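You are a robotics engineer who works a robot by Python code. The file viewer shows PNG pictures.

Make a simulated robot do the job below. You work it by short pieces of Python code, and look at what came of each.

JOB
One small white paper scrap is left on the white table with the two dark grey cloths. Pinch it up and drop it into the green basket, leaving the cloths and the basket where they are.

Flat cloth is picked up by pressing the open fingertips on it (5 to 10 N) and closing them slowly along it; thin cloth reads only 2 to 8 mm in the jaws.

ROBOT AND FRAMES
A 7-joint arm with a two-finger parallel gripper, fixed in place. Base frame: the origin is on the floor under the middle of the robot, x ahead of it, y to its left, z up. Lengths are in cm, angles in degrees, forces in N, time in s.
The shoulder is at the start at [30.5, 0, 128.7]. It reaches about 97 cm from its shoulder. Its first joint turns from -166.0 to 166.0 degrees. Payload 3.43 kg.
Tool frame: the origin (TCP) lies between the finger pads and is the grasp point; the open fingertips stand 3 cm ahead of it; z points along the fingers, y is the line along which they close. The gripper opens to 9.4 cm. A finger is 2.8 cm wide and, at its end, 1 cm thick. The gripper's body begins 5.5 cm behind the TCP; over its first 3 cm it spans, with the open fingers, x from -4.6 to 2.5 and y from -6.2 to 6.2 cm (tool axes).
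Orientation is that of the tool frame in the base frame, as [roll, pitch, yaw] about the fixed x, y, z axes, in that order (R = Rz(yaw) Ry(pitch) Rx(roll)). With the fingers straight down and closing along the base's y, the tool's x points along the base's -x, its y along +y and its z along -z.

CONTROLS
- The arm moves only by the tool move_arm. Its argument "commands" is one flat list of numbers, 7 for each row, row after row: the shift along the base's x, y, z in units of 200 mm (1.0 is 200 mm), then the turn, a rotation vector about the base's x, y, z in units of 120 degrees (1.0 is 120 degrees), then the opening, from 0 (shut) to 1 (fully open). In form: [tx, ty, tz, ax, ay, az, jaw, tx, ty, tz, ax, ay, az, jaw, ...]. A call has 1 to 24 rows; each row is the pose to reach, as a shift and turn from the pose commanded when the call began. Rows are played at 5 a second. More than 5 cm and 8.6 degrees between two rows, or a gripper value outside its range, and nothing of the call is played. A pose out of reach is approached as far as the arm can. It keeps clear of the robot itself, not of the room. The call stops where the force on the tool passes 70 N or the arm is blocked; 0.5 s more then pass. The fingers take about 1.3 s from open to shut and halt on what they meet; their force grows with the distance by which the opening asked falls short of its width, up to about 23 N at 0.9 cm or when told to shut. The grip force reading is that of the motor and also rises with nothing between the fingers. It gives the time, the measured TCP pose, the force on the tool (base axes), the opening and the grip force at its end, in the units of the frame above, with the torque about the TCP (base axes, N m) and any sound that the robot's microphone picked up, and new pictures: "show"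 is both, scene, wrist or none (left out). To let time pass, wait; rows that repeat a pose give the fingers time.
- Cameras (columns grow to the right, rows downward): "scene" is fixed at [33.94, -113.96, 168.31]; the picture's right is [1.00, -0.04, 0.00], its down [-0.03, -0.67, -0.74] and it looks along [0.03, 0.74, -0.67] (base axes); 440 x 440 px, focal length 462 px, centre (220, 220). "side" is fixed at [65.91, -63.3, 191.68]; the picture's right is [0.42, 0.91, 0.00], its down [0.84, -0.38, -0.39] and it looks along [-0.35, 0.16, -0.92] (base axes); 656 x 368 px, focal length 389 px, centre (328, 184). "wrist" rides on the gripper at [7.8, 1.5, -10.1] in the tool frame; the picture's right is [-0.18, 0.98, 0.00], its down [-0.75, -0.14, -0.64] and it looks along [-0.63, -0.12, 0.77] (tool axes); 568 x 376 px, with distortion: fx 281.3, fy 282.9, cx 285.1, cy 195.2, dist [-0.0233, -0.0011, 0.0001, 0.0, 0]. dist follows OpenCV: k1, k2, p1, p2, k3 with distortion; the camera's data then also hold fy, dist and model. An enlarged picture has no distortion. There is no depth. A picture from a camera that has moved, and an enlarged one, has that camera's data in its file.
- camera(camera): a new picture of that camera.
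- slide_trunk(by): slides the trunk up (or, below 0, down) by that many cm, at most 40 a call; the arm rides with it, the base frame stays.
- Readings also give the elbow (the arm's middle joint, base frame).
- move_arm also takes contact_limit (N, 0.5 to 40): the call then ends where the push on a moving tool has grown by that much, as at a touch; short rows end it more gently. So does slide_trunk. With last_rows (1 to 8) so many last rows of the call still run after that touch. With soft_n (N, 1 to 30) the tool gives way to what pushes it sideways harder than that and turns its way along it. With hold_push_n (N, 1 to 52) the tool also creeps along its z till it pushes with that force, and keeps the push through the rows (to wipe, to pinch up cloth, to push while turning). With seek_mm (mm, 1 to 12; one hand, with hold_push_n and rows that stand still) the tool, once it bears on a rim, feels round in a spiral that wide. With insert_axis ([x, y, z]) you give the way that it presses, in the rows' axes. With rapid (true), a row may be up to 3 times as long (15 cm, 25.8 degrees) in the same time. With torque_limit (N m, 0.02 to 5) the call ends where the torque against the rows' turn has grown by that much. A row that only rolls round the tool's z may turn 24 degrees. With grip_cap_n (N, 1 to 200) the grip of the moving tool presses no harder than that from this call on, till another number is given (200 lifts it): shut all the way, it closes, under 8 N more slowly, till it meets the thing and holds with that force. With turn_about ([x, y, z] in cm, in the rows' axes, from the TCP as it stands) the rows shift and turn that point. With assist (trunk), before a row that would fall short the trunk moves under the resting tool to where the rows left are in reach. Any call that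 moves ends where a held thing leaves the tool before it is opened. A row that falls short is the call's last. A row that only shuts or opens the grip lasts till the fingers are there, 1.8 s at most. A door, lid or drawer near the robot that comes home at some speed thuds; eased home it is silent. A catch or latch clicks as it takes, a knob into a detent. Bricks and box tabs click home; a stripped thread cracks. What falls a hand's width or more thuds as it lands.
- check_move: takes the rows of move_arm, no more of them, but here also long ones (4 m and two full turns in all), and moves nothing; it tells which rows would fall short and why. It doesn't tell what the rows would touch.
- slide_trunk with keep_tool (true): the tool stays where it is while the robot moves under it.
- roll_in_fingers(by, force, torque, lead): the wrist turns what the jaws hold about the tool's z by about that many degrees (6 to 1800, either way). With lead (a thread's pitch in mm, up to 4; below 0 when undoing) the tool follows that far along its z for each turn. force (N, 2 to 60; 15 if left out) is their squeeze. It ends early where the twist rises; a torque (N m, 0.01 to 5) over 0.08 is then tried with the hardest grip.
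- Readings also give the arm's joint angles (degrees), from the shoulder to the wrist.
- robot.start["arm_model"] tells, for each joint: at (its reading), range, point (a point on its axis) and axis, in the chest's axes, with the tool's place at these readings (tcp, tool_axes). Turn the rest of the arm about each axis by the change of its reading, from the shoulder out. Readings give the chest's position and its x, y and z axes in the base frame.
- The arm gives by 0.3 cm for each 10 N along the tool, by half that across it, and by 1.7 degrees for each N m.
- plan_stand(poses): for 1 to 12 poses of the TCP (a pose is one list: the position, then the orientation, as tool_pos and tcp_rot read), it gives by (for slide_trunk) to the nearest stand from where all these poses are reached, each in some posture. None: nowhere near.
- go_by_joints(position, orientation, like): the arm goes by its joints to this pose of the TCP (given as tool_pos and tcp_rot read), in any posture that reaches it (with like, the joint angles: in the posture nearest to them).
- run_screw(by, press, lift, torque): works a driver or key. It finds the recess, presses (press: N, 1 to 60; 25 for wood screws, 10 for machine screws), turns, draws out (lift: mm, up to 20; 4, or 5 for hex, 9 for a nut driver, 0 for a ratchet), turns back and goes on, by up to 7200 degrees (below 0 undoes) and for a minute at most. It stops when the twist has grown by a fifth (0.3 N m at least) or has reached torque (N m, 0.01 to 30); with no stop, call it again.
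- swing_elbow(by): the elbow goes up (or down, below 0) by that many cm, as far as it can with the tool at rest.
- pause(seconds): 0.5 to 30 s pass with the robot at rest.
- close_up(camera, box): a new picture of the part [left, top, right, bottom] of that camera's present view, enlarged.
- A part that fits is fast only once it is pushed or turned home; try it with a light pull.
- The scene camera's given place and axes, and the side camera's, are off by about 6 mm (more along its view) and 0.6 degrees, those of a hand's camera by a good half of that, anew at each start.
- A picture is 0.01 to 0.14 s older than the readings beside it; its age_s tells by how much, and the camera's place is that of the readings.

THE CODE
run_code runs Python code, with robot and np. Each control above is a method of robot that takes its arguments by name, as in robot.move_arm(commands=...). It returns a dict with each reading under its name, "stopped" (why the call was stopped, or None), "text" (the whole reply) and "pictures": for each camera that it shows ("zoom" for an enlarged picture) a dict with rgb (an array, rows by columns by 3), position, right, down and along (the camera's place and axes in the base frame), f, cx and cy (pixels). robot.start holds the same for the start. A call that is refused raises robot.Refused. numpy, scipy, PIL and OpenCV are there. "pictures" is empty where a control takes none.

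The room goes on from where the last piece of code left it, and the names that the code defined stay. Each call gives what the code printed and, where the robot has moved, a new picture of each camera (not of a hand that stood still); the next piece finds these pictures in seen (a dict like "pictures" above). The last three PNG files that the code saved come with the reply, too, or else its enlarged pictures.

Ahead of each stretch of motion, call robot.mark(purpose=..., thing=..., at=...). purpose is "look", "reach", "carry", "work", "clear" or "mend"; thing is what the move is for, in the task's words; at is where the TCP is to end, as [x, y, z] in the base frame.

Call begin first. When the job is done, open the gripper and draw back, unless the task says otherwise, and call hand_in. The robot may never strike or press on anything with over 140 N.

Request:
begin()

```text
The code runs in /workdir/runs/start0.
t: 0.0
tool_pos: [9.72, -49.31, 132.24]
tcp_rot: [179.9, -0.2, 179.9]
ft_force: [-0.3, -0.2, -0.5]
torque: [0.0, -0.02, 0.01]
width: 9.4
finger_force: 0.0
joint angles: [67.4, 109.2, 74.7, 91.4, 69.8, 104.0, 16.1]
elbow: [41.62, -36.38, 143.07]
trunk travel left (down, up): [-40.2, 8.8]
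chest position: [30.59, -0.1, 128.69]
chest axes: [[1.0, 0.0002, -0.001], [-0.0002, 1.0, 0.0009], [0.001, -0.0009, 1.0]]
at 0 s; pictures: scene, wrist, side
```

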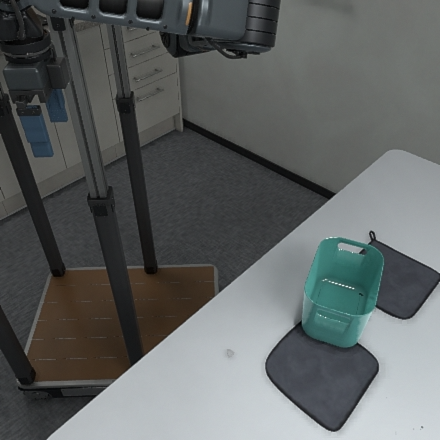

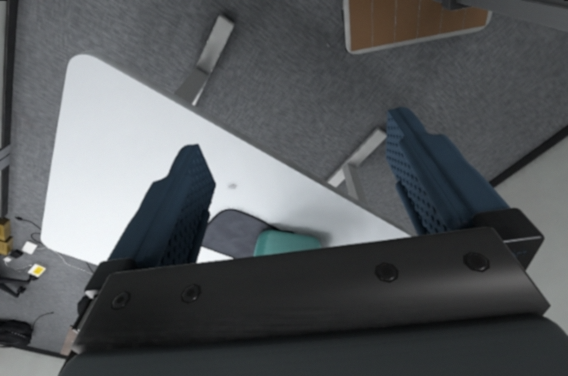

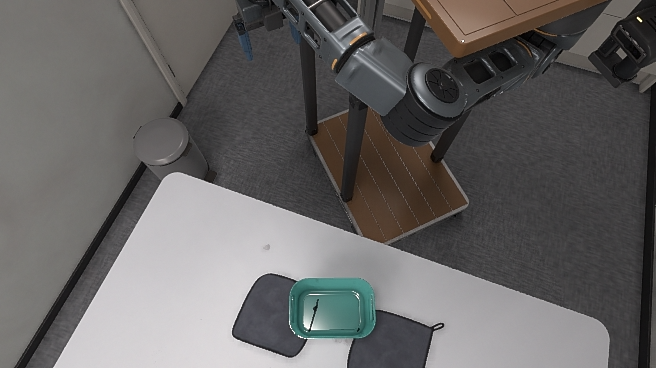

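```python
import numpy as np
from PIL import Image
S=robot.start
print(S.keys())
for k,v in S['pictures'].items():
    print(k,{a:b for a,b in v.items() if a!='rgb'})
print(S['arm_model'])
z1=robot.close_up(camera='scene',box=[200,323,260,383])
z2=robot.close_up(camera='side',box=[236,222,296,272])
z3=robot.close_up(camera='wrist',box=[202,160,262,210])
for z in (z1,z2,z3):
    print({a:b for a,b in z['pictures']['zoom'].items() if a!='rgb'}, z['pictures']['zoom']['rgb'].shape)
```

```text
dict_keys(['stopped', 'text', 't', 'tool_pos', 'tcp_rot', 'ft_force', 'torque', 'width', 'finger_force', 'joint angles', 'elbow', 'trunk travel left (down, up)', 'chest position', 'chest axes', 'pictures', 'arm_model'])
scene {'position': array([  33.94, -113.96,  168.31]), 'right': array([ 0.9992, -0.0403,  0.    ]), 'down': array([-0.027 , -0.6694, -0.7424]), 'along': array([ 0.0299,  0.7418, -0.67  ]), 'f': 462.4, 'cx': 220.0, 'cy': 220.0, 'age_s': 0.073}
wrist {'position': array([  1.89, -47.82, 142.26]), 'right': array([0.1831, 0.9831, 0.0017]), 'down': array([ 0.7549, -0.1417,  0.6403]), 'along': array([ 0.6298, -0.1159, -0.7681]), 'f': 281.3, 'cx': 285.1, 'cy': 195.2, 'fy': 282.9, 'dist': array([-0.0233, -0.0011,  0.0001,  0.    ,  0.    ]), 'model': 'radial', 'age_s': 0.024}
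side {'position': array([ 65.91, -63.3 , 191.68]), 'right': array([0.416 , 0.9094, 0.    ]), 'down': array([ 0.8374, -0.383 , -0.3899]), 'along': array([-0.3545,  0.1622, -0.9209]), 'f': 388.8, 'cx': 328.0, 'cy': 184.0, 'age_s': 0.062}
{'at': [67.44, 109.21, 74.68, 91.37, 69.8, 103.96, 16.1], 'range': [[-164.0, 164.0], [-84.0, 124.0], [-147.0, 147.0], [2.0, 147.0], [-164.0, 164.0], [-115.0, 115.0], [-172.0, 172.0]], 'point': [[-0.14, 0.13, 10.12], [-0.13, 0.12, 0.12], [4.24, -10.42, 4.11], [10.84, -36.13, 14.38], [1.51, -42.63, 18.45], [-21.14, -49.15, 24.3], [-21.14, -49.16, 17.3]], 'axis': [[0.001, -0.0009, -1.0], [-0.9235, -0.3837, -0.0006], [0.362, -0.8718, 0.3301], [-0.1214, -0.3952, -0.9105], [-0.9326, -0.2686, 0.2409], [0.277, -0.9609, 0.0009], [0.0005, -0.0008, -1.0]], 'slides': [False, False, False, False, False, False, False], 'tcp': [-21.13, -49.17, 3.8], 'tool_axes': [[-1.0, 0.0003, -0.0005], [0.0003, 1.0, -0.0008], [0.0005, -0.0008, -1.0]]}
{'position': array([  33.94, -113.96,  168.31]), 'right': array([ 0.9992, -0.0403,  0.    ]), 'down': array([-0.027 , -0.6694, -0.7424]), 'along': array([ 0.0299,  0.7418, -0.67  ]), 'f': 3391.1, 'cx': 146.7, 'cy': -755.3, 'age_s': 0.073} (440, 440, 3)
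{'position': array([ 65.91, -63.3 , 191.68]), 'right': array([0.416 , 0.9094, 0.    ]), 'down': array([ 0.8374, -0.383 , -0.3899]), 'along': array([-0.3545,  0.1622, -0.9209]), 'f': 2861.8, 'cx': 784.3, 'cy': -279.7, 'age_s': 0.062} (368, 656, 3)
{'position': array([  1.89, -47.82, 142.26]), 'right': array([0.1831, 0.9831, 0.0017]), 'down': array([ 0.7549, -0.1417,  0.6403]), 'along': array([ 0.6298, -0.1159, -0.7681]), 'f': 2124.9, 'cx': 686.0, 'cy': 265.2, 'age_s': 0.024} (377, 568, 3)
at 0 s; pictures: 002_zoom.png, 003_zoom.png, 004_zoom.png
```

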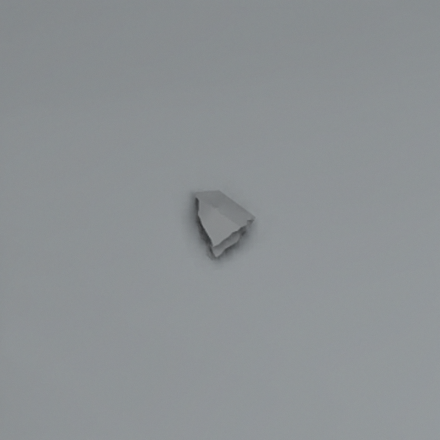

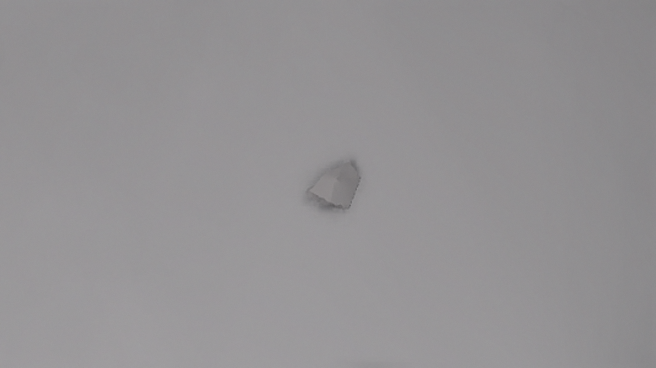

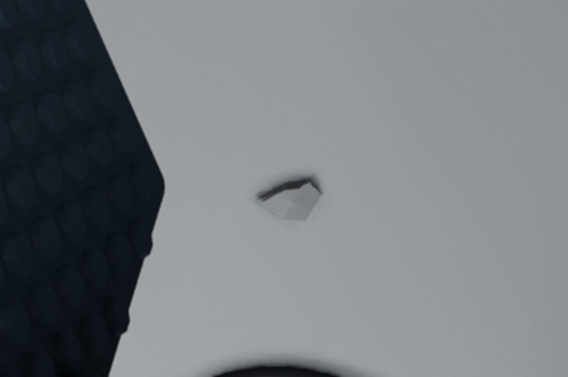

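```python
import cv2
def ray(c,u,v):
    if 'dist' in c:
        K=np.array([[c['f'],0,c['cx']],[0,c.get('fy',c['f']),c['cy']],[0,0,1.]])
        x,y=cv2.undistortPoints(np.array([[[u,v]]],float),K,np.array(c['dist'],float))[0,0]
    else:
        x=(u-c['cx'])/c['f']; y=(v-c['cy'])/c.get('fy',c['f'])
    d=x*np.array(c['right'])+y*np.array(c['down'])+np.array(c['along'])
    return np.array(c['position'],float),d/np.linalg.norm(d)
def tri(rs):
    A=np.zeros((3,3));b=np.zeros(3)
    for p,d in rs:
        M=np.eye(3)-np.outer(d,d);A+=M;b+=M@p
    X=np.linalg.solve(A,b)
    return X,[round(float(np.linalg.norm(np.cross(X-p,d))),2) for p,d in rs]
def onz(c,u,v,z):
    p,d=ray(c,u,v); return p+d*(z-p[2])/d[2]
def proj(c,X):
    q=np.array(X,float)-c['position']; z=q@c['along']; x=q@c['right']/z;y=q@c['down']/z
    if 'dist' in c:
        k=c['dist'];r2=x*x+y*y;s=1+k[0]*r2+k[1]*r2*r2;x*=s;y*=s
    return np.array([c['cx']+c['f']*x,c['cy']+c.get('fy',c['f'])*y])
Z=[z['pictures']['zoom'] for z in (z1,z2,z3)]
rs=[ray(Z[0],222,219),ray(Z[1],336,186),ray(Z[2],291,201)]
print(tri(rs),tri(rs[:2]),tri(rs[1:]),tri(rs[::2]))
P=S['pictures']
for k in P:
    Image.fromarray(P[k]['rgb']).resize((P[k]['rgb'].shape[1]*2,P[k]['rgb'].shape[0]*2),Image.LANCZOS).save(f'{k}2.png')
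zb1=robot.close_up(camera='scene',box=[260,210,440,390])['pictures']['zoom']
zb2=robot.close_up(camera='side',box=[230,245,450,368])['pictures']['zoom']
Image.fromarray(zb1['rgb']).resize((880,880),Image.LANCZOS).save('zb1.png')
Image.fromarray(zb2['rgb']).resize((1312,736),Image.LANCZOS).save('zb2.png')
print(zb2['rgb'].shape)
```

```text
(array([ 37.7113743 , -66.98074587,  92.76425087]), [0.06, 0.65, 0.68]) (array([ 37.6802771 , -67.54821443,  93.59029465]), [0.01, 0.01]) (array([ 37.68555381, -66.94371025,  92.8493781 ]), [0.67, 0.67]) (array([ 37.95155742, -66.57835279,  92.32137858]), [0.25, 0.25])
(368, 656, 3)
at 0 s; pictures: side2.png, zb1.png, zb2.png
```

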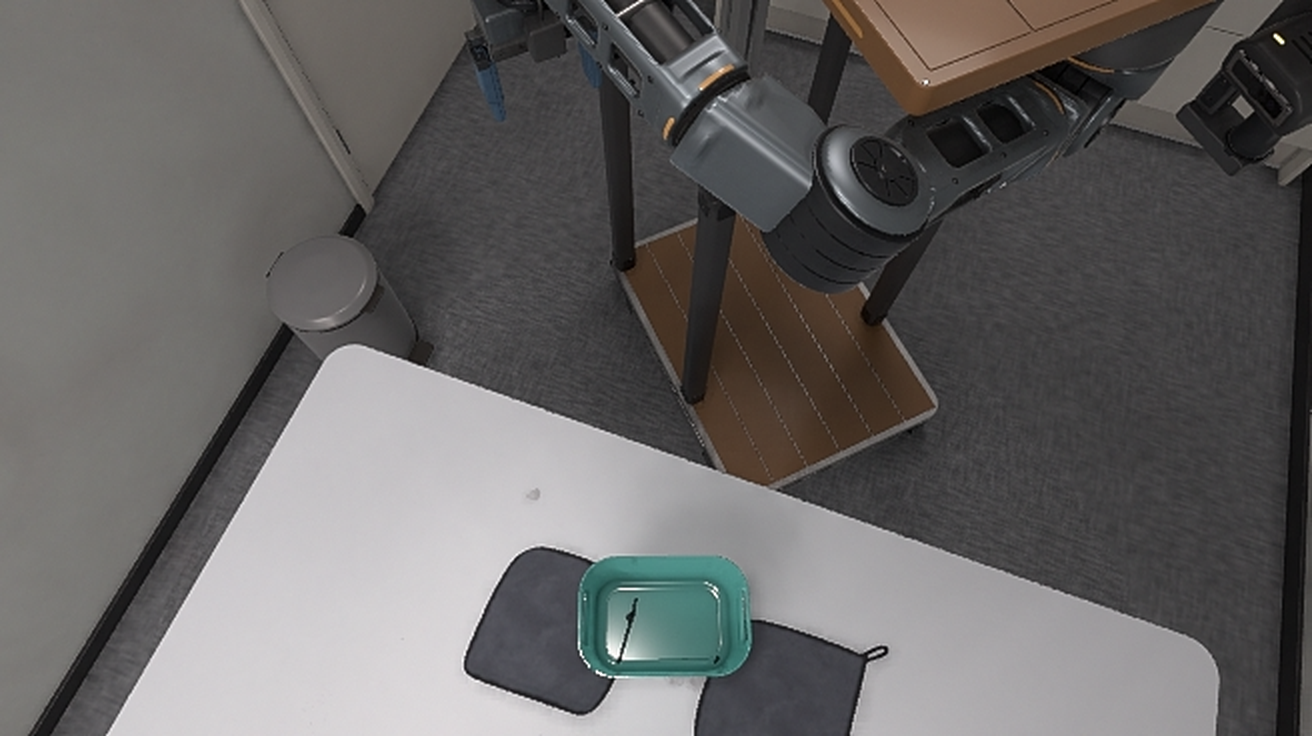

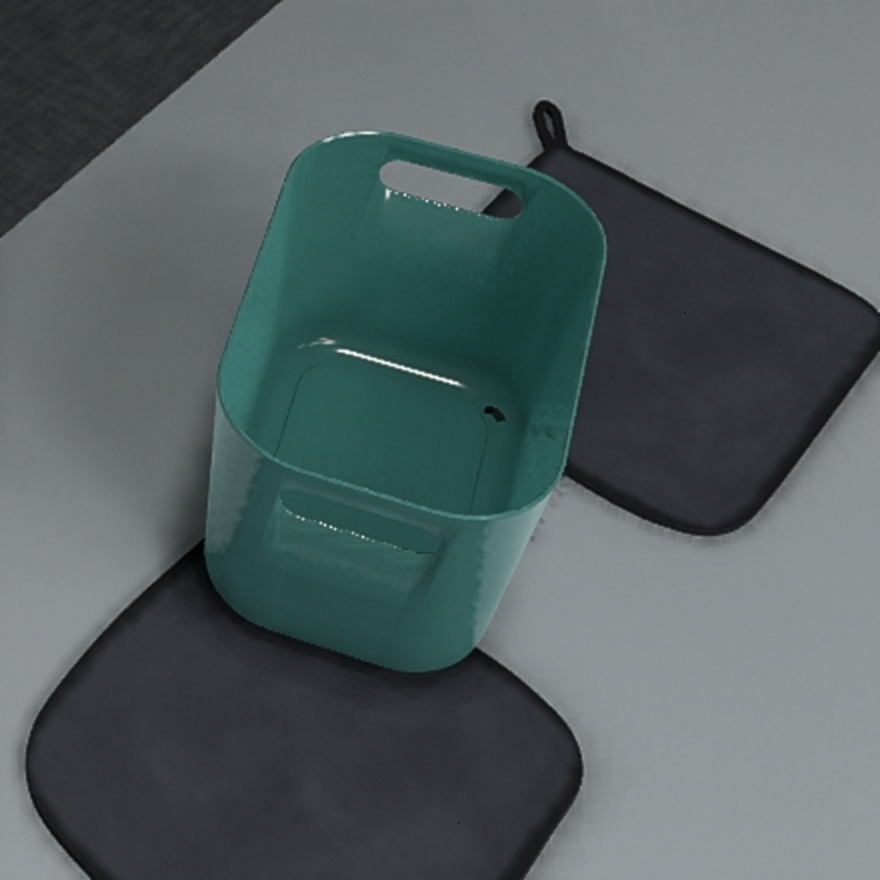

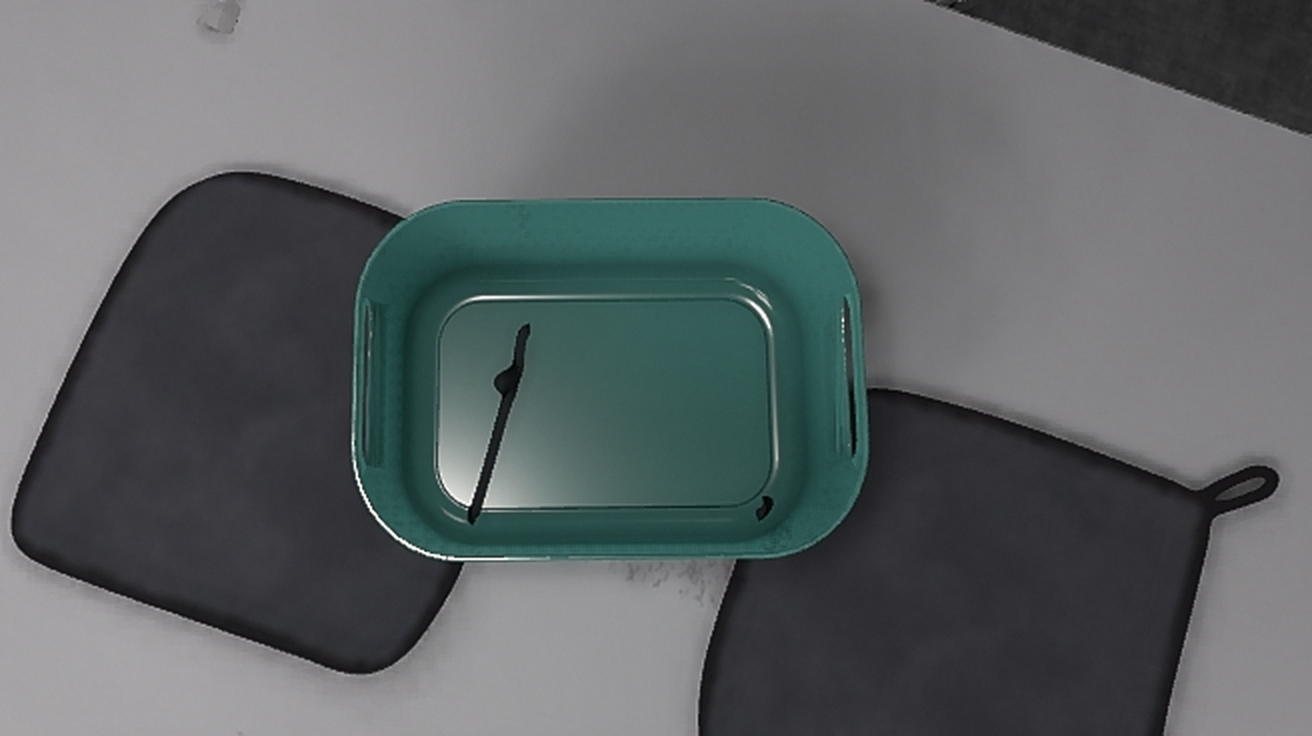

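```python
def t2(a,b): return tri([ray(zb1,a[0]/2,a[1]/2),ray(zb2,b[0]/2,b[1]/2)])
print('far rim',t2((462,150),(863,378)))
print('near rim',t2((365,493),(354,380)))
print('loop tip',t2((545,101),(1275,474)))
print('loop base',t2((556,150),(1207,500)))
for zt in (92.3,):
    print('cloth corners',[onz(zb2,u/2,v/2,zt).round(1) for u,v in [(230,172),(12,530),(370,672)]])
    print('scrap scene',[onz(Z[0],u,v,zt+0.5).round(2) for u,v in [(194,193),(219,190),(254,218),(215,246),(216,258)]])
    print('scrap side',[onz(Z[1],u,v,zt+0.5).round(2) for u,v in [(309,190),(353,161),(360,178),(349,208),(330,203),(335,168)]])
    print('scrap wrist',[onz(Z[2],u,v,zt+0.5).round(2) for u,v in [(259,201),(309,181),(321,194),(304,220),(280,219)]])
for c,name,box in ((Z[0],'a',(170,170,280,280)),(Z[1],'b',(285,135,385,235)),(Z[2],'c',(240,150,340,250))):
    im=np.array(Image.fromarray(c['rgb']).crop(box).resize((800,800),Image.BICUBIC)).astype(float)
    im=(im-im.min())/(im.max()-im.min())*255
    Image.fromarray(im.astype(np.uint8)).save(name+'.png')
```

```text
far rim (array([ 62.75913336, -50.88215116, 104.9243947 ]), [0.04, 0.04])
near rim (array([ 55.18236987, -67.43614034, 104.98437474]), [0.12, 0.12])
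loop tip (array([ 72.66258631, -36.0794281 ,  93.38311771]), [0.2, 0.2])
loop base (array([ 72.43474267, -38.95210105,  92.92491441]), [0.23, 0.23])
cloth corners [array([ 43.7, -69.7,  92.3]), array([ 53.4, -82.7,  92.3]), array([ 64.1, -71.7,  92.3])]
scrap scene [array([ 37.06, -66.29,  92.8 ]), array([ 37.7 , -66.23,  92.8 ]), array([ 38.54, -67.07,  92.8 ]), array([ 37.51, -67.82,  92.8 ]), array([ 37.52, -68.16,  92.8 ])]
scrap side [array([ 37.18, -68.49,  92.8 ]), array([ 36.86, -66.71,  92.8 ]), array([ 37.53, -66.71,  92.8 ]), array([ 38.36, -67.45,  92.8 ]), array([ 37.92, -67.99,  92.8 ]), array([ 36.83, -67.38,  92.8 ])]
scrap wrist [array([ 37.69, -67.23,  92.8 ]), array([ 37.24, -65.56,  92.8 ]), array([ 37.77, -65.35,  92.8 ]), array([ 38.62, -66.14,  92.8 ]), array([ 38.46, -66.83,  92.8 ])]
at 0 s; pictures: a.png, b.png, c.png
```

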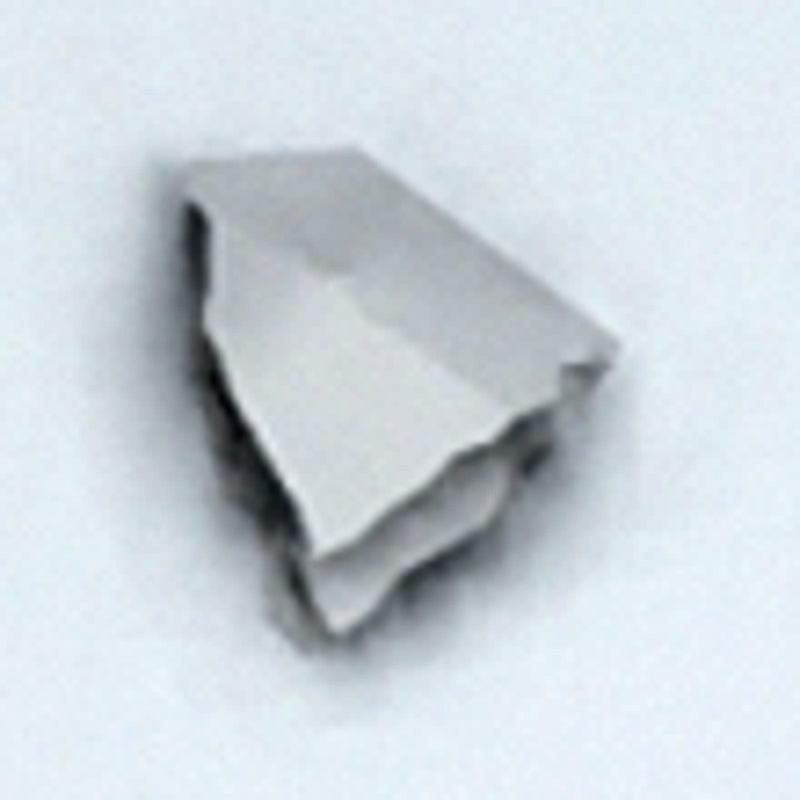

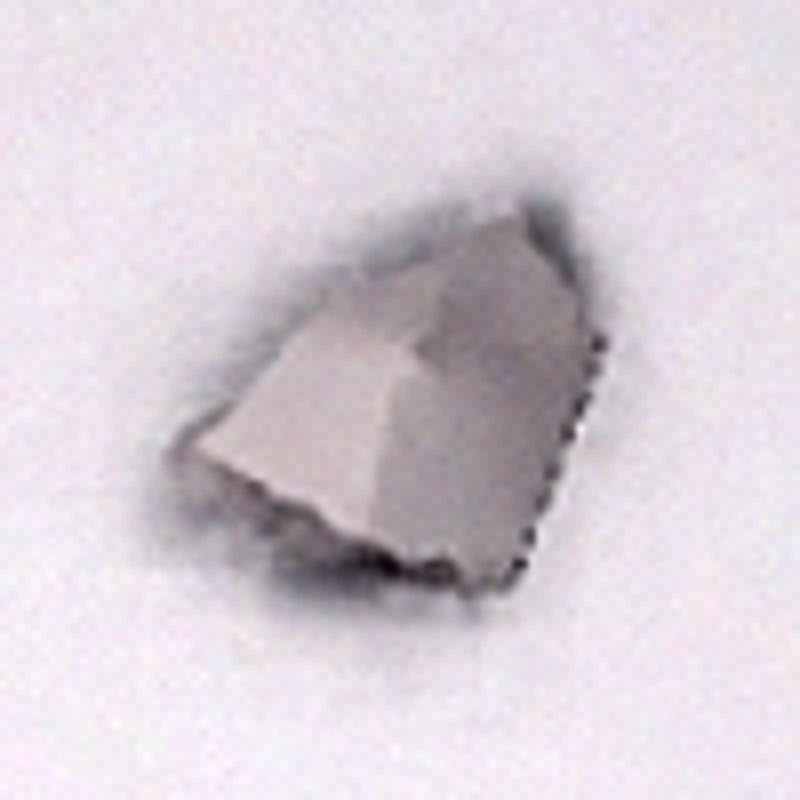

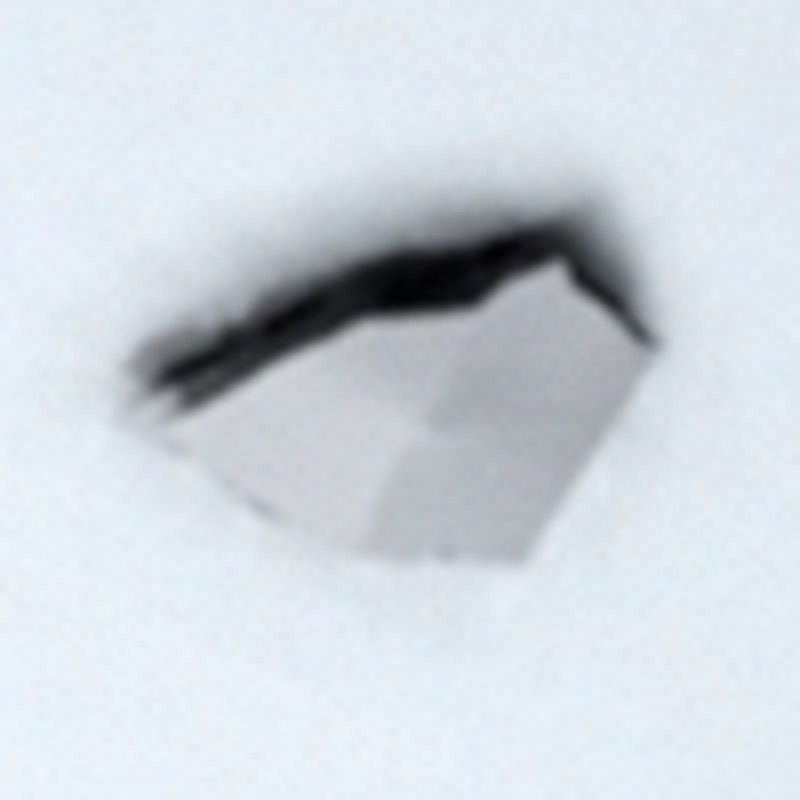

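```python
from scipy.spatial.transform import Rotation as Rot
def RM(e): return Rot.from_euler('xyz',e,degrees=True)
def rows_to(p0,R0,j0,p1,R1,j1,n,ease=True):
    rv=(R1*R0.inv()).as_rotvec(degrees=True); out=[]
    for i in range(1,n+1):
        t=i/n; s=(1-np.cos(np.pi*t))/2 if ease else t
        out+=list((np.array(p1)-p0)*s/20)+list(rv*s/120)+[j0+(j1-j0)*s]
    return [float(x) for x in out]
p0=np.array(S['tool_pos']);R0=RM(S['tcp_rot']);Rd=RM([180,0,180])
hover=np.array([37.8,-66.7,102.0])
rows=rows_to(p0,R0,1.0,hover,Rd,0.45,16)
print(robot.check_move(commands=rows)['text'])
ch=rows[-7:]
for p in ([37.8,-66.7,95.3],[37.8,-66.7,112],[59,-59.2,112],[59,-59.2,103]):
    ch=ch+list((np.array(p)-p0)/20)+rows[-4:]
print(robot.check_move(commands=[float(x) for x in ch])['text'])
```

```text
every row is in reach
every row is in reach
at 0 s; pictures: scene, wrist, side
```

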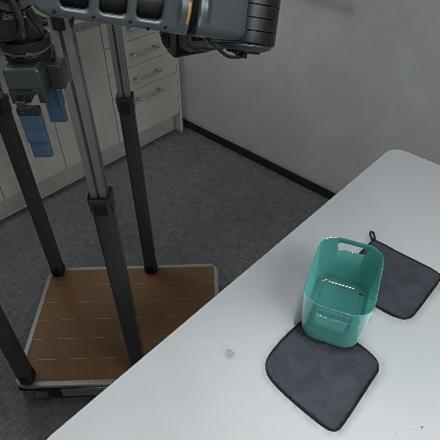

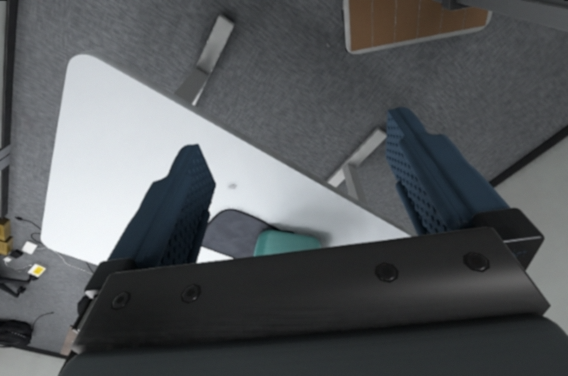

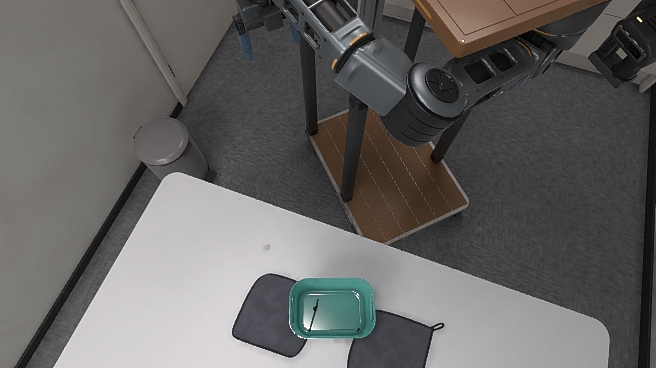

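```python
robot.mark(purpose='reach',thing='white paper scrap',at=[37.8,-66.7,101.0])
hover=np.array([37.8,-66.7,101.0])
rows=rows_to(p0,R0,1.0,hover,Rd,0.42,16)
r=robot.move_arm(commands=rows,show='both')
print(r['text'])
cmd=hover.copy()
```

```text
t: 4.3
tool_pos: [37.77, -66.63, 101.19]
tcp_rot: [180.0, 0.1, -179.9]
ft_force: [0.4, -0.1, 0.0]
torque: [0.01, 0.0, -0.01]
width: 3.99
finger_force: 0.2
joint angles: [51.7, 85.4, 93.8, 68.7, 93.1, 84.9, 59.2]
elbow: [52.32, -34.0, 125.47]
joints allow a turn about the tool's z of: [110.0, -230.0]
trunk travel left (down, up): [-40.2, 8.8]
chest position: [30.62, -0.12, 128.68]
chest axes: [[1.0, 0.0, -0.0013], [0.0, 1.0, 0.001], [0.0013, -0.001, 1.0]]
at 4 s; pictures: scene, wrist, side
```

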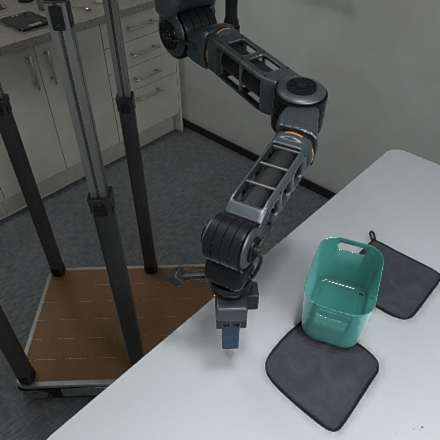

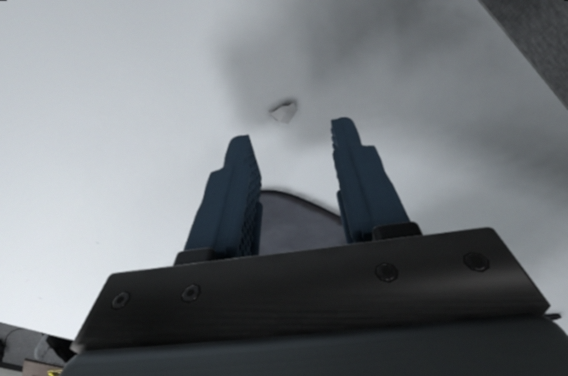

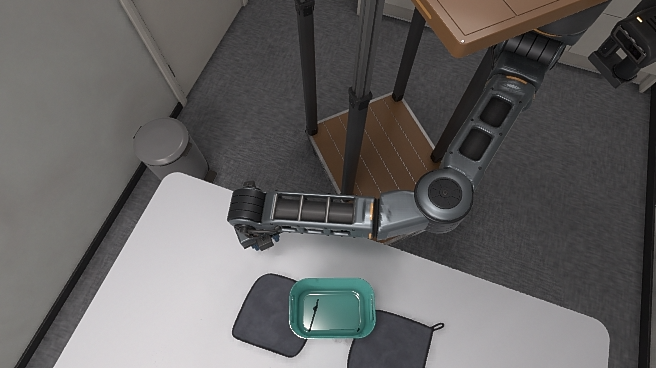

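```python
w2=robot.close_up(camera='wrist',box=[220,70,370,170])['pictures']['zoom']
s2=robot.close_up(camera='scene',box=[195,305,265,375])['pictures']['zoom']
print({a:b for a,b in w2.items() if a!='rgb'})
T=np.array(r['tool_pos']);Rm=RM(r['tcp_rot'])
im=w2['rgb'].copy()
for sy in (-2,2):
    for sx in (-1.4,0,1.4):
        q=proj(w2,T+Rm.apply([sx,sy,3])); print(sx,sy,q.round(0), proj(s2,T+Rm.apply([sx,sy,3])).round(0)); cv2.circle(im,tuple(int(x) for x in q),2,(255,0,0),-1)
Image.fromarray(im).resize((1136,752),Image.BICUBIC).save('w2.png')
Image.fromarray(s2['rgb']).resize((880,880),Image.BICUBIC).save('s2.png')
```

```text
{'position': array([ 29.97, -64.96, 111.16]), 'right': array([0.1834, 0.9831, 0.0018]), 'down': array([ 0.7527, -0.1416,  0.643 ]), 'along': array([ 0.6324, -0.1166, -0.7658]), 'f': 1056.1, 'cx': 246.4, 'cy': 470.7, 'age_s': 0.052}
-1.4 -2 [120. 413.] [280. 242.]
0 -2 [ 95. 337.] [229. 244.]
1.4 -2 [ 66. 251.] [179. 246.]
-1.4 2 [380. 373.] [270. 121.]
0 2 [370. 292.] [221. 123.]
1.4 2 [358. 200.] [172. 125.]
at 4 s; pictures: w2.png, s2.png
```

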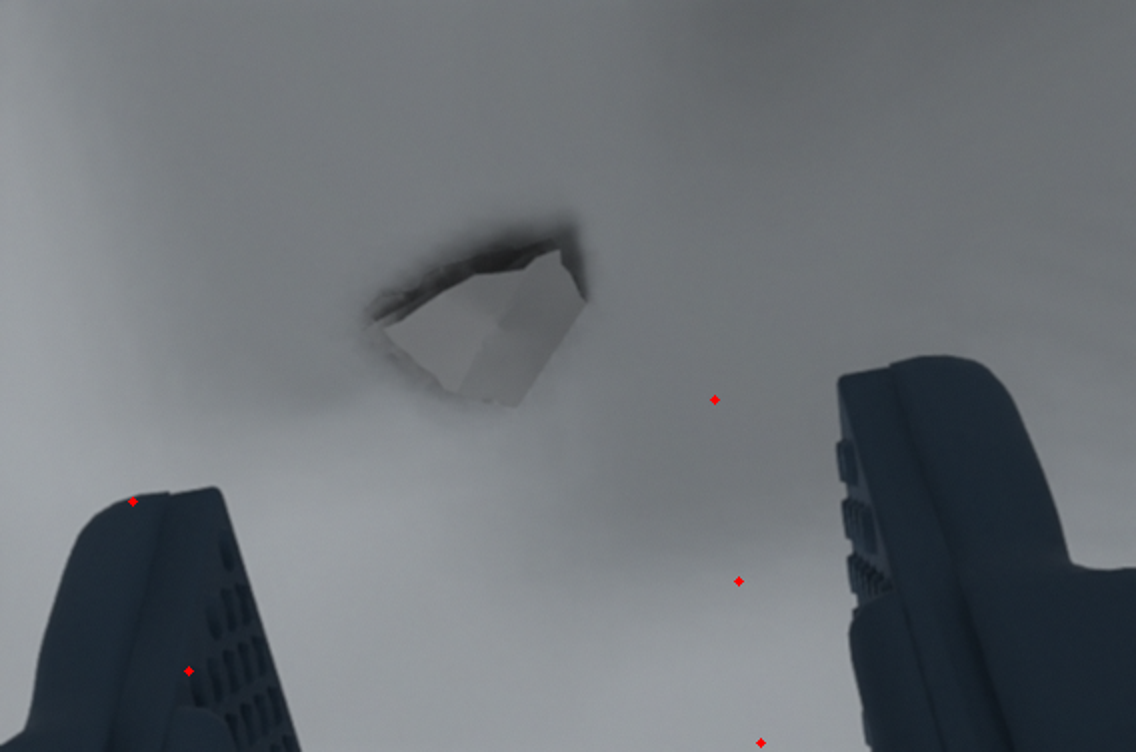

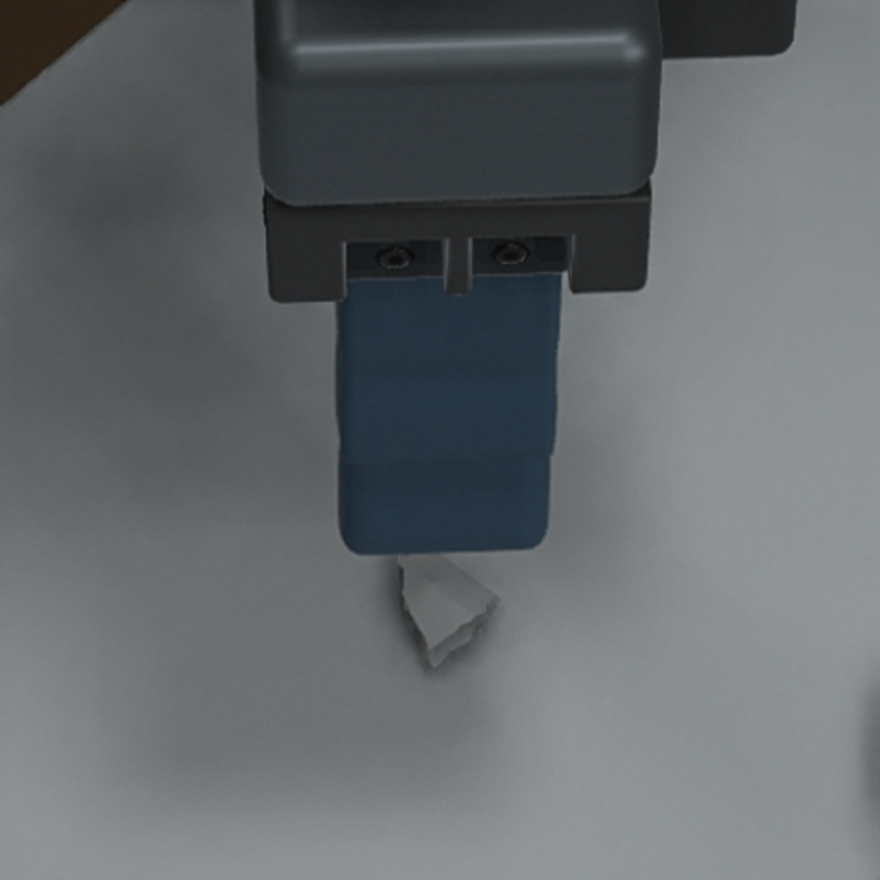

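```python
from scipy.optimize import least_squares
# corners A,B,C,Dtop in each view
obs={'w2':(w2,[(279.5,125),(293,150.5),(258,203),(192,164)]),
     'w1':(Z[2],[(240+558/8,150+262/8),(240+655/8,150+347/8),(240+527/8,150+565/8),(240+180/8,150+418/8)]),
     'sc':(Z[0],[(170+185*110/800,170+170*110/800),(170+355*110/800,170+150*110/800),(170+620*110/800,170+347*110/800),(170+315*110/800,170+557*110/800)]),
     'sd':(Z[1],[(285+518/8,135+215/8),(285+600/8,135+338/8),(285+515/8,135+590/8),(285+195/8,135+445/8)])}
def adj(c,d):
    c=dict(c); R=Rot.from_rotvec(d[3:],degrees=True)
    c['position']=c['position']+d[:3]
    for k in('right','down','along'): c[k]=R.apply(c[k])
    return c
def res(x):
    X=x[:12].reshape(4,3); dw,ds,dd=x[12:18],x[18:24],x[24:30]; g=x[30]; e=[]
    for k,d in (('w2',dw),('w1',dw),('sc',ds),('sd',dd)):
        c=adj(obs[k][0],d)
        for i in range(4): e+=list((proj(c,X[i])-obs[k][1][i])/2)
    c=adj(w2,dw)
    e+=list((proj(c,T+Rm.apply([1.3,-g,2.9]))-(108,244))/6)+list((proj(c,T+Rm.apply([1.3,g,2.9]))-(419,189))/6)
    c=adj(s2,ds)
    e+=list((proj(c,T+Rm.apply([0,-2.9,2.85]))-(221.5,276))/np.array([2,8]))
    e+=list(dw[:3]/.35)+list(dw[3:]/.35)+list(ds[:3]/.6)+list(ds[3:]/.6)+list(dd[:3]/.6)+list(dd[3:]/.6)+[(g-2.1)/.1]
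    return np.array(e)
x0=np.r_[np.tile([37.8,-66.9,92.8],4),np.zeros(18),2.1]
o=least_squares(res,x0); X=o.x[:12].reshape(4,3)
print(X.round(2),X.mean(0).round(2)); print(o.x[12:].round(2)); print(o.fun.round(1))
```

```text
[[ 37.36 -66.41  93.17]
 [ 37.95 -66.25  92.98]
 [ 38.84 -67.04  92.96]
 [ 37.73 -68.02  93.27]] [ 37.97 -66.93  93.09]
[ 0.11 -0.6   0.03 -0.27 -0.13 -0.16  0.16  0.02  0.05  0.03 -0.08 -0.01
  0.09  0.1  -0.03  0.16 -0.17 -0.08  2.1 ]
[-0.3 -0.  -0.2  0.2  0.1  0.1  0.5 -0.1  0.4 -0.1  0.3  0.1 -0.  -0.2
 -0.8  0.2 -0.1 -0.2 -0.3  0.2 -0.  -0.1  0.2  0.3 -0.1  0.2  0.3 -0.1
 -0.3  0.2  0.2 -0.2 -0.3 -0.1 -0.2  0.   0.2 -0.4  0.3 -1.7  0.1 -0.8
 -0.4 -0.5  0.3  0.   0.1  0.1 -0.1 -0.   0.1  0.2 -0.1  0.3 -0.3 -0.1
  0. ]
at 4 s; pictures: none, as the robot has not moved
```

```python
robot.mark(purpose='reach',thing='white paper scrap',at=[38.0,-67.15,95.6])
zs=[100.5,99.6,98.6,97.6,96.9,96.5,96.2,95.95,95.75,95.55,95.35,95.15,94.95]
rows=[]
for i,z in enumerate(zs):
    s=min(1,(i+1)/3)
    rows+=[(38.02-cmd[0])*s/20,(-67.17-cmd[1])*s/20,(z-cmd[2])/20,0,0,0,0.42]
r=robot.move_arm(commands=[float(x) for x in rows],contact_limit=3,show='both')
print(r['text'])
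w3=robot.close_up(camera='wrist',box=[220,80,370,180])['pictures']['zoom']
```

```text
t: 7.8
tool_pos: [37.77, -67.15, 95.79]
tcp_rot: [180.0, 0.1, -180.0]
ft_force: [-0.3, 0.7, 0.8]
torque: [0.01, 0.0, -0.01]
width: 3.99
finger_force: 0.0
joint angles: [53.3, 80.7, 94.6, 64.3, 96.6, 81.9, 61.4]
elbow: [51.18, -34.31, 121.84]
joints allow a turn about the tool's z of: [110.0, -230.0]
trunk travel left (down, up): [-40.3, 8.7]
chest position: [30.68, -0.17, 128.69]
chest axes: [[1.0, 0.0, -0.0013], [0.0, 1.0, 0.001], [0.0013, -0.001, 1.0]]
stopped in row 12: the force on the tool changed by as much as was asked; the commanded pose now lies on the row's line, as far along as the tool got
at 8 s; pictures: scene, wrist, side, 015_zoom.png
```

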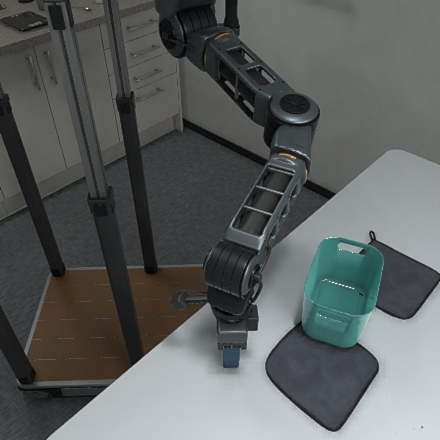

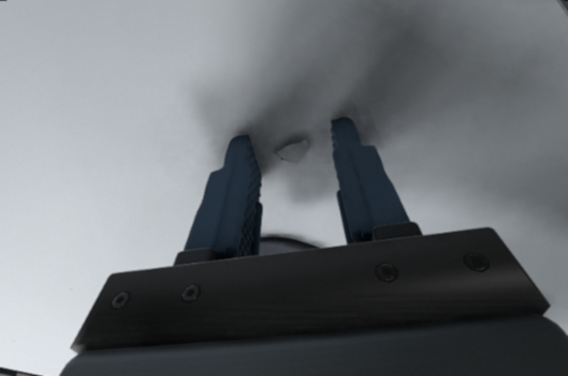

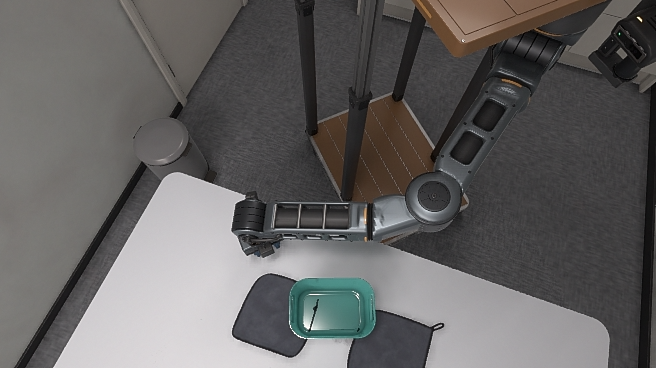

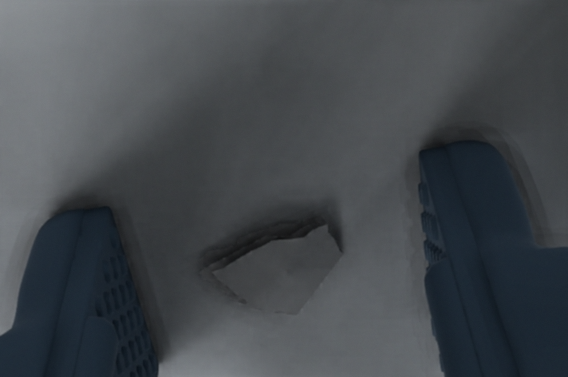

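```python
robot.mark(purpose='reach',thing='white paper scrap',at=[37.8,-67.15,95.8])
rows=[]
for j in [0.36,0.30,0.24,0.19,0.14,0.09,0.04,0.0]:
    rows+=[0,0,0,0,0,0,j]
r=robot.move_arm(commands=[float(x) for x in rows],grip_cap_n=8,show='both')
print(r['text'])
w4=robot.close_up(camera='wrist',box=[220,80,370,180])['pictures']['zoom']
```

```text
t: 10.8
tool_pos: [37.67, -67.12, 95.81]
tcp_rot: [179.7, 0.1, -180.0]
ft_force: [0.4, -0.2, -0.9]
mean force: [0.15, 0.13, 0.34]
torque: [-0.02, 0.02, -0.01]
width: 1.78
finger_force: 6.2
joint angles: [53.4, 80.7, 94.6, 64.3, 96.4, 82.0, 61.4]
elbow: [50.95, -34.27, 122.1]
joints allow a turn about the tool's z of: [110.0, -230.0]
trunk travel left (down, up): [-40.3, 8.7]
chest position: [30.68, -0.18, 128.69]
chest axes: [[1.0, 0.0, -0.0013], [0.0, 1.0, 0.0011], [0.0013, -0.0011, 1.0]]
at 11 s; pictures: scene, wrist, side, 018_zoom.png
```

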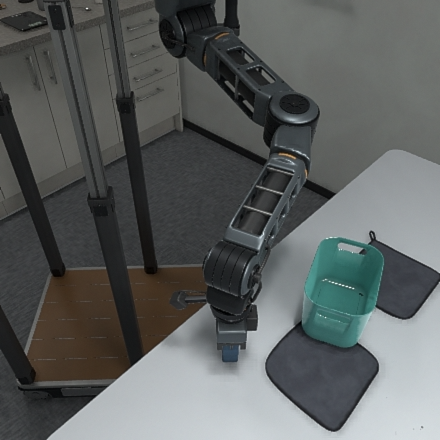

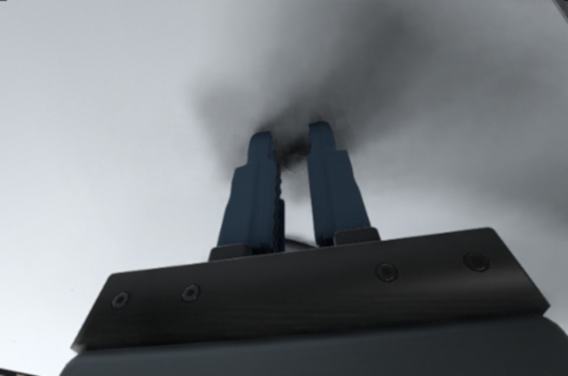

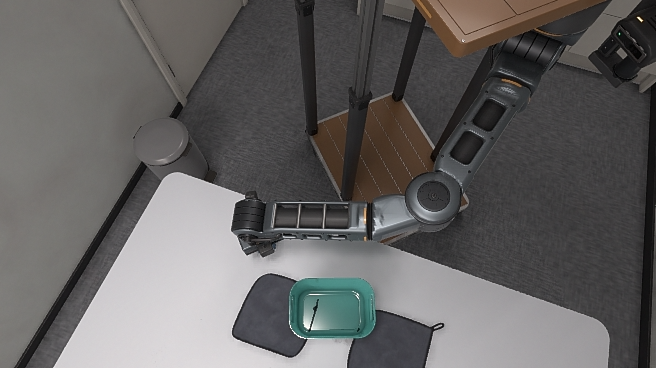

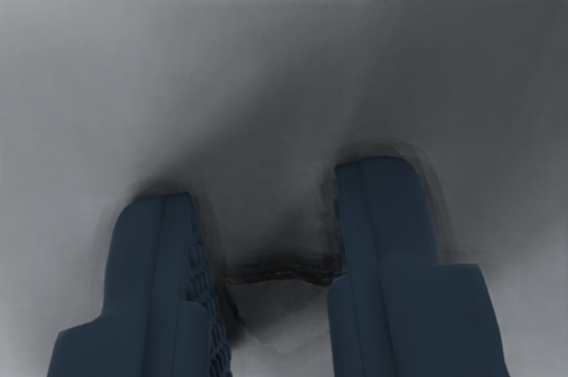

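```python
from scipy.interpolate import splprep, splev
c0=np.array([37.85,-67.15,95.75])
goal=np.array([59.0,-59.2,103.5])
ctrl=np.array([c0,c0+[0,0,12],[39,-66.7,116],[55,-60.7,116.5],[59,-59.2,114],goal])
from scipy.special import comb
tt=np.linspace(0,1,600); n=len(ctrl)-1
B=sum(comb(n,i)*((1-tt)**(n-i)*tt**i)[:,None]*ctrl[i] for i in range(n+1))
L=np.r_[0,np.cumsum(np.linalg.norm(np.diff(B,axis=0),axis=1))]
N=20
ss=(1-np.cos(np.pi*np.arange(1,N+1)/N))/2*L[-1]
path=np.c_[[np.interp(ss,L,B[:,k]) for k in range(3)]].T
print(path.round(1),np.linalg.norm(np.diff(path,axis=0),axis=1).max())
rows=[float(x) for p in path for x in list((p-c0)/20)+[0,0,0,0]]
print(robot.check_move(commands=rows)['text'])
rim=[onz(zb2,u/2,v/2,105).round(1) for u,v in [(354,380),(385,232),(450,200),(610,198),(770,198),(863,378),(610,560)]]
print(rim)
m=(B[:,0]>46)&(B[:,0]<55.5); print('min tip z near rim',B[m,2].min()-3)
if B[m,2].min()-3>107:
    robot.mark(purpose='carry',thing='white paper scrap',at=[float(x) for x in goal])
    r=robot.move_arm(commands=rows,show='both')
    print(r['text'])
    w5=robot.close_up(camera='wrist',box=[220,80,370,180])['pictures']['zoom']
```

```text
[[ 37.9 -67.1  96. ]
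 [ 37.9 -67.1  96.8]
 [ 37.9 -67.1  98. ]
 [ 37.9 -67.1  99.7]
 [ 38.1 -67.  101.8]
 [ 38.6 -66.9 104.3]
 [ 39.5 -66.5 106.9]
 [ 41.  -66.  109.4]
 [ 43.2 -65.1 111.6]
 [ 45.9 -64.1 113. ]
 [ 48.9 -63.  113.8]
 [ 51.8 -61.9 113.8]
 [ 54.5 -60.9 113. ]
 [ 56.7 -60.1 111.5]
 [ 58.  -59.6 109.5]
 [ 58.7 -59.3 107.5]
 [ 58.9 -59.2 105.8]
 [ 59.  -59.2 104.5]
 [ 59.  -59.2 103.8]
 [ 59.  -59.2 103.5]] 3.249892416429276
every row is in reach
[array([ 55.3, -67.5, 105. ]), array([ 51. , -64.5, 105. ]), array([ 50.9, -61.9, 105. ]), array([ 53.3, -56.5, 105. ]), array([ 55.7, -51.1, 105. ]), array([ 62.8, -50.9, 105. ]), array([ 64.5, -61.7, 105. ])]
min tip z near rim 109.4872332324892
t: 15.2
tool_pos: [59.05, -59.23, 103.39]
tcp_rot: [179.7, 0.1, -180.0]
ft_force: [0.1, 0.3, 1.2]
torque: [-0.02, -0.04, -0.01]
width: 1.78
finger_force: 6.2
joint angles: [30.2, 84.9, 91.4, 72.8, 94.5, 87.4, 76.8]
elbow: [62.93, -23.83, 126.5]
joints allow a turn about the tool's z of: [90.0, -250.0]
trunk travel left (down, up): [-40.3, 8.7]
chest position: [30.71, -0.1, 129.65]
chest axes: [[1.0, 0.0, -0.0015], [0.0, 1.0, 0.0008], [0.0015, -0.0008, 1.0]]
at 15 s; pictures: scene, wrist, side, 022_zoom.png
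```

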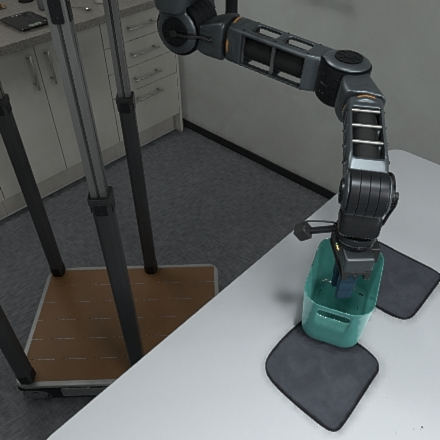

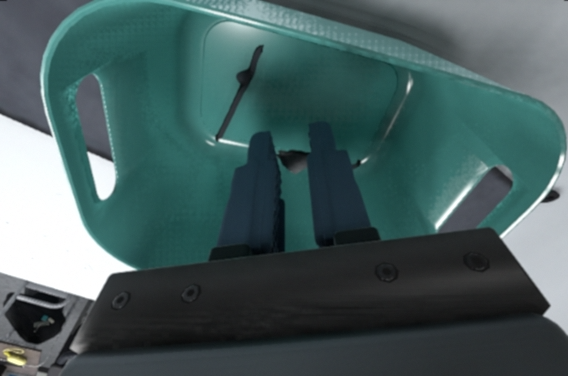

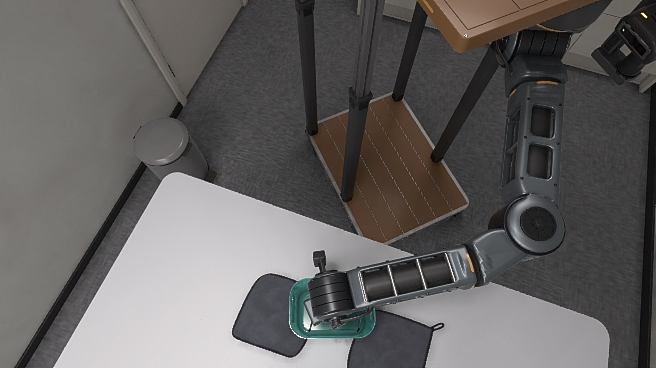

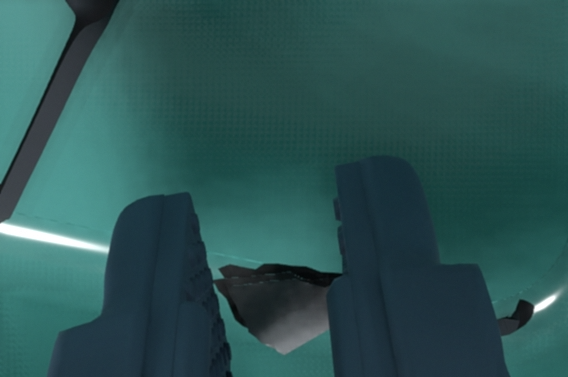

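```python
robot.mark(purpose='clear',thing='white paper scrap',at=[59.0,-59.2,103.5])
r=robot.move_arm(commands=[0,0,0,0,0,0,0.55],show='both')
print(r['text'])
w6=robot.close_up(camera='wrist',box=[190,10,420,170])['pictures']['zoom']
```

```text
t: 16.2
tool_pos: [59.06, -59.18, 103.39]
tcp_rot: [-179.7, -0.1, -180.0]
ft_force: [-0.3, -0.5, -0.4]
mean force: [0.01, -0.16, -0.12]
torque: [-0.03, -0.01, 0.05]
width: 5.19
finger_force: 0.0
joint angles: [29.9, 84.9, 91.3, 73.3, 94.6, 87.0, 76.6]
elbow: [63.33, -23.43, 126.21]
joints allow a turn about the tool's z of: [90.0, -250.0]
trunk travel left (down, up): [-41.3, 7.7]
chest position: [30.71, -0.1, 129.65]
chest axes: [[1.0, 0.0, -0.0015], [0.0, 1.0, 0.0008], [0.0015, -0.0008, 1.0]]
at 16 s; pictures: scene, wrist, side, 025_zoom.png
```

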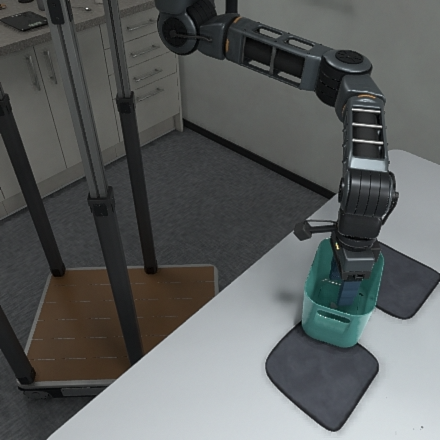

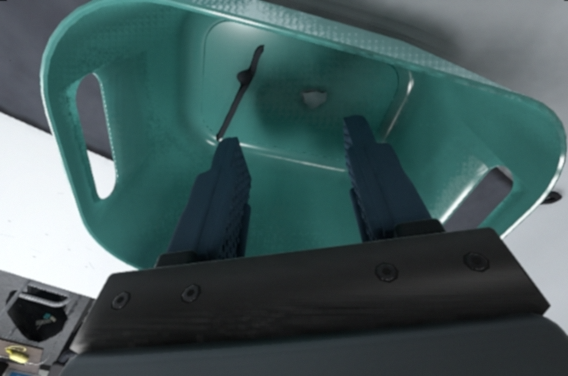

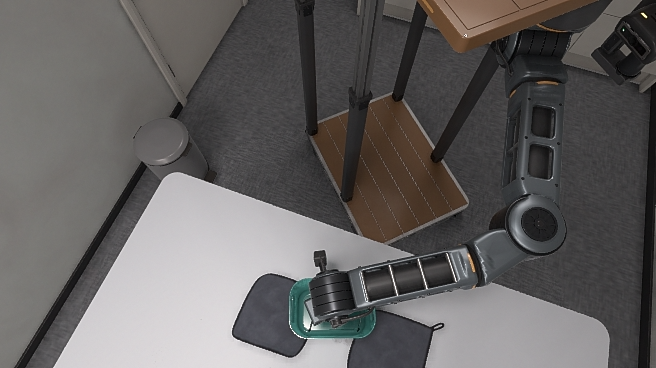

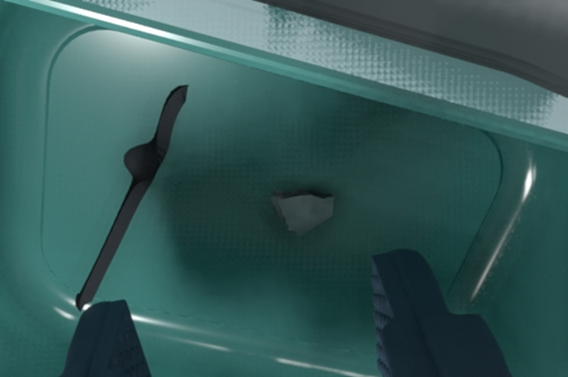

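```python
end=np.array([49.0,-57.0,123.0])
ctrl=np.array([goal,goal+[0,0,12],goal+[-1,0.2,18],end]); n=3
B=sum(comb(n,i)*((1-tt)**(n-i)*tt**i)[:,None]*ctrl[i] for i in range(n+1))
L=np.r_[0,np.cumsum(np.linalg.norm(np.diff(B,axis=0),axis=1))]
N=12
ss=(1-np.cos(np.pi*np.arange(1,N+1)/N))/2*L[-1]
path=np.c_[[np.interp(ss,L,B[:,k]) for k in range(3)]].T
jaw=np.interp(path[:,2],[108,119],[0.55,1.0])
rows=[float(x) for p,j in zip(path,jaw) for x in list((p-goal)/20)+[0,0,0,j]]
ck=robot.check_move(commands=rows)['text']; print(ck)
if 'every row' in ck:
    robot.mark(purpose='clear',thing='green basket',at=[float(x) for x in end])
    r=robot.move_arm(commands=rows,show='both'); print(r['text'])
    f1=robot.close_up(camera='scene',box=[260,210,440,390])['pictures']['zoom']
    f2=robot.close_up(camera='side',box=[230,245,450,368])['pictures']['zoom']
    Image.fromarray(np.hstack([zb1['rgb'],f1['rgb']])).save('cmp1.png')
    Image.fromarray(np.vstack([zb2['rgb'],f2['rgb']])).save('cmp2.png')
```

```text
every row is in reach
t: 19.0
tool_pos: [49.27, -56.99, 123.07]
tcp_rot: [179.9, 0.2, -179.9]
ft_force: [0.8, 0.5, -0.5]
torque: [0.01, 0.04, 0.03]
width: 9.41
finger_force: 0.0
joint angles: [31.6, 99.4, 80.6, 85.3, 81.6, 100.1, 61.5]
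elbow: [62.2, -23.93, 137.19]
joints allow a turn about the tool's z of: [110.0, -240.0]
trunk travel left (down, up): [-41.3, 7.7]
chest position: [30.71, -0.09, 129.65]
chest axes: [[1.0, 0.0, -0.0014], [0.0, 1.0, 0.0008], [0.0014, -0.0008, 1.0]]
at 19 s; pictures: scene, wrist, side, cmp1.png, cmp2.png
```

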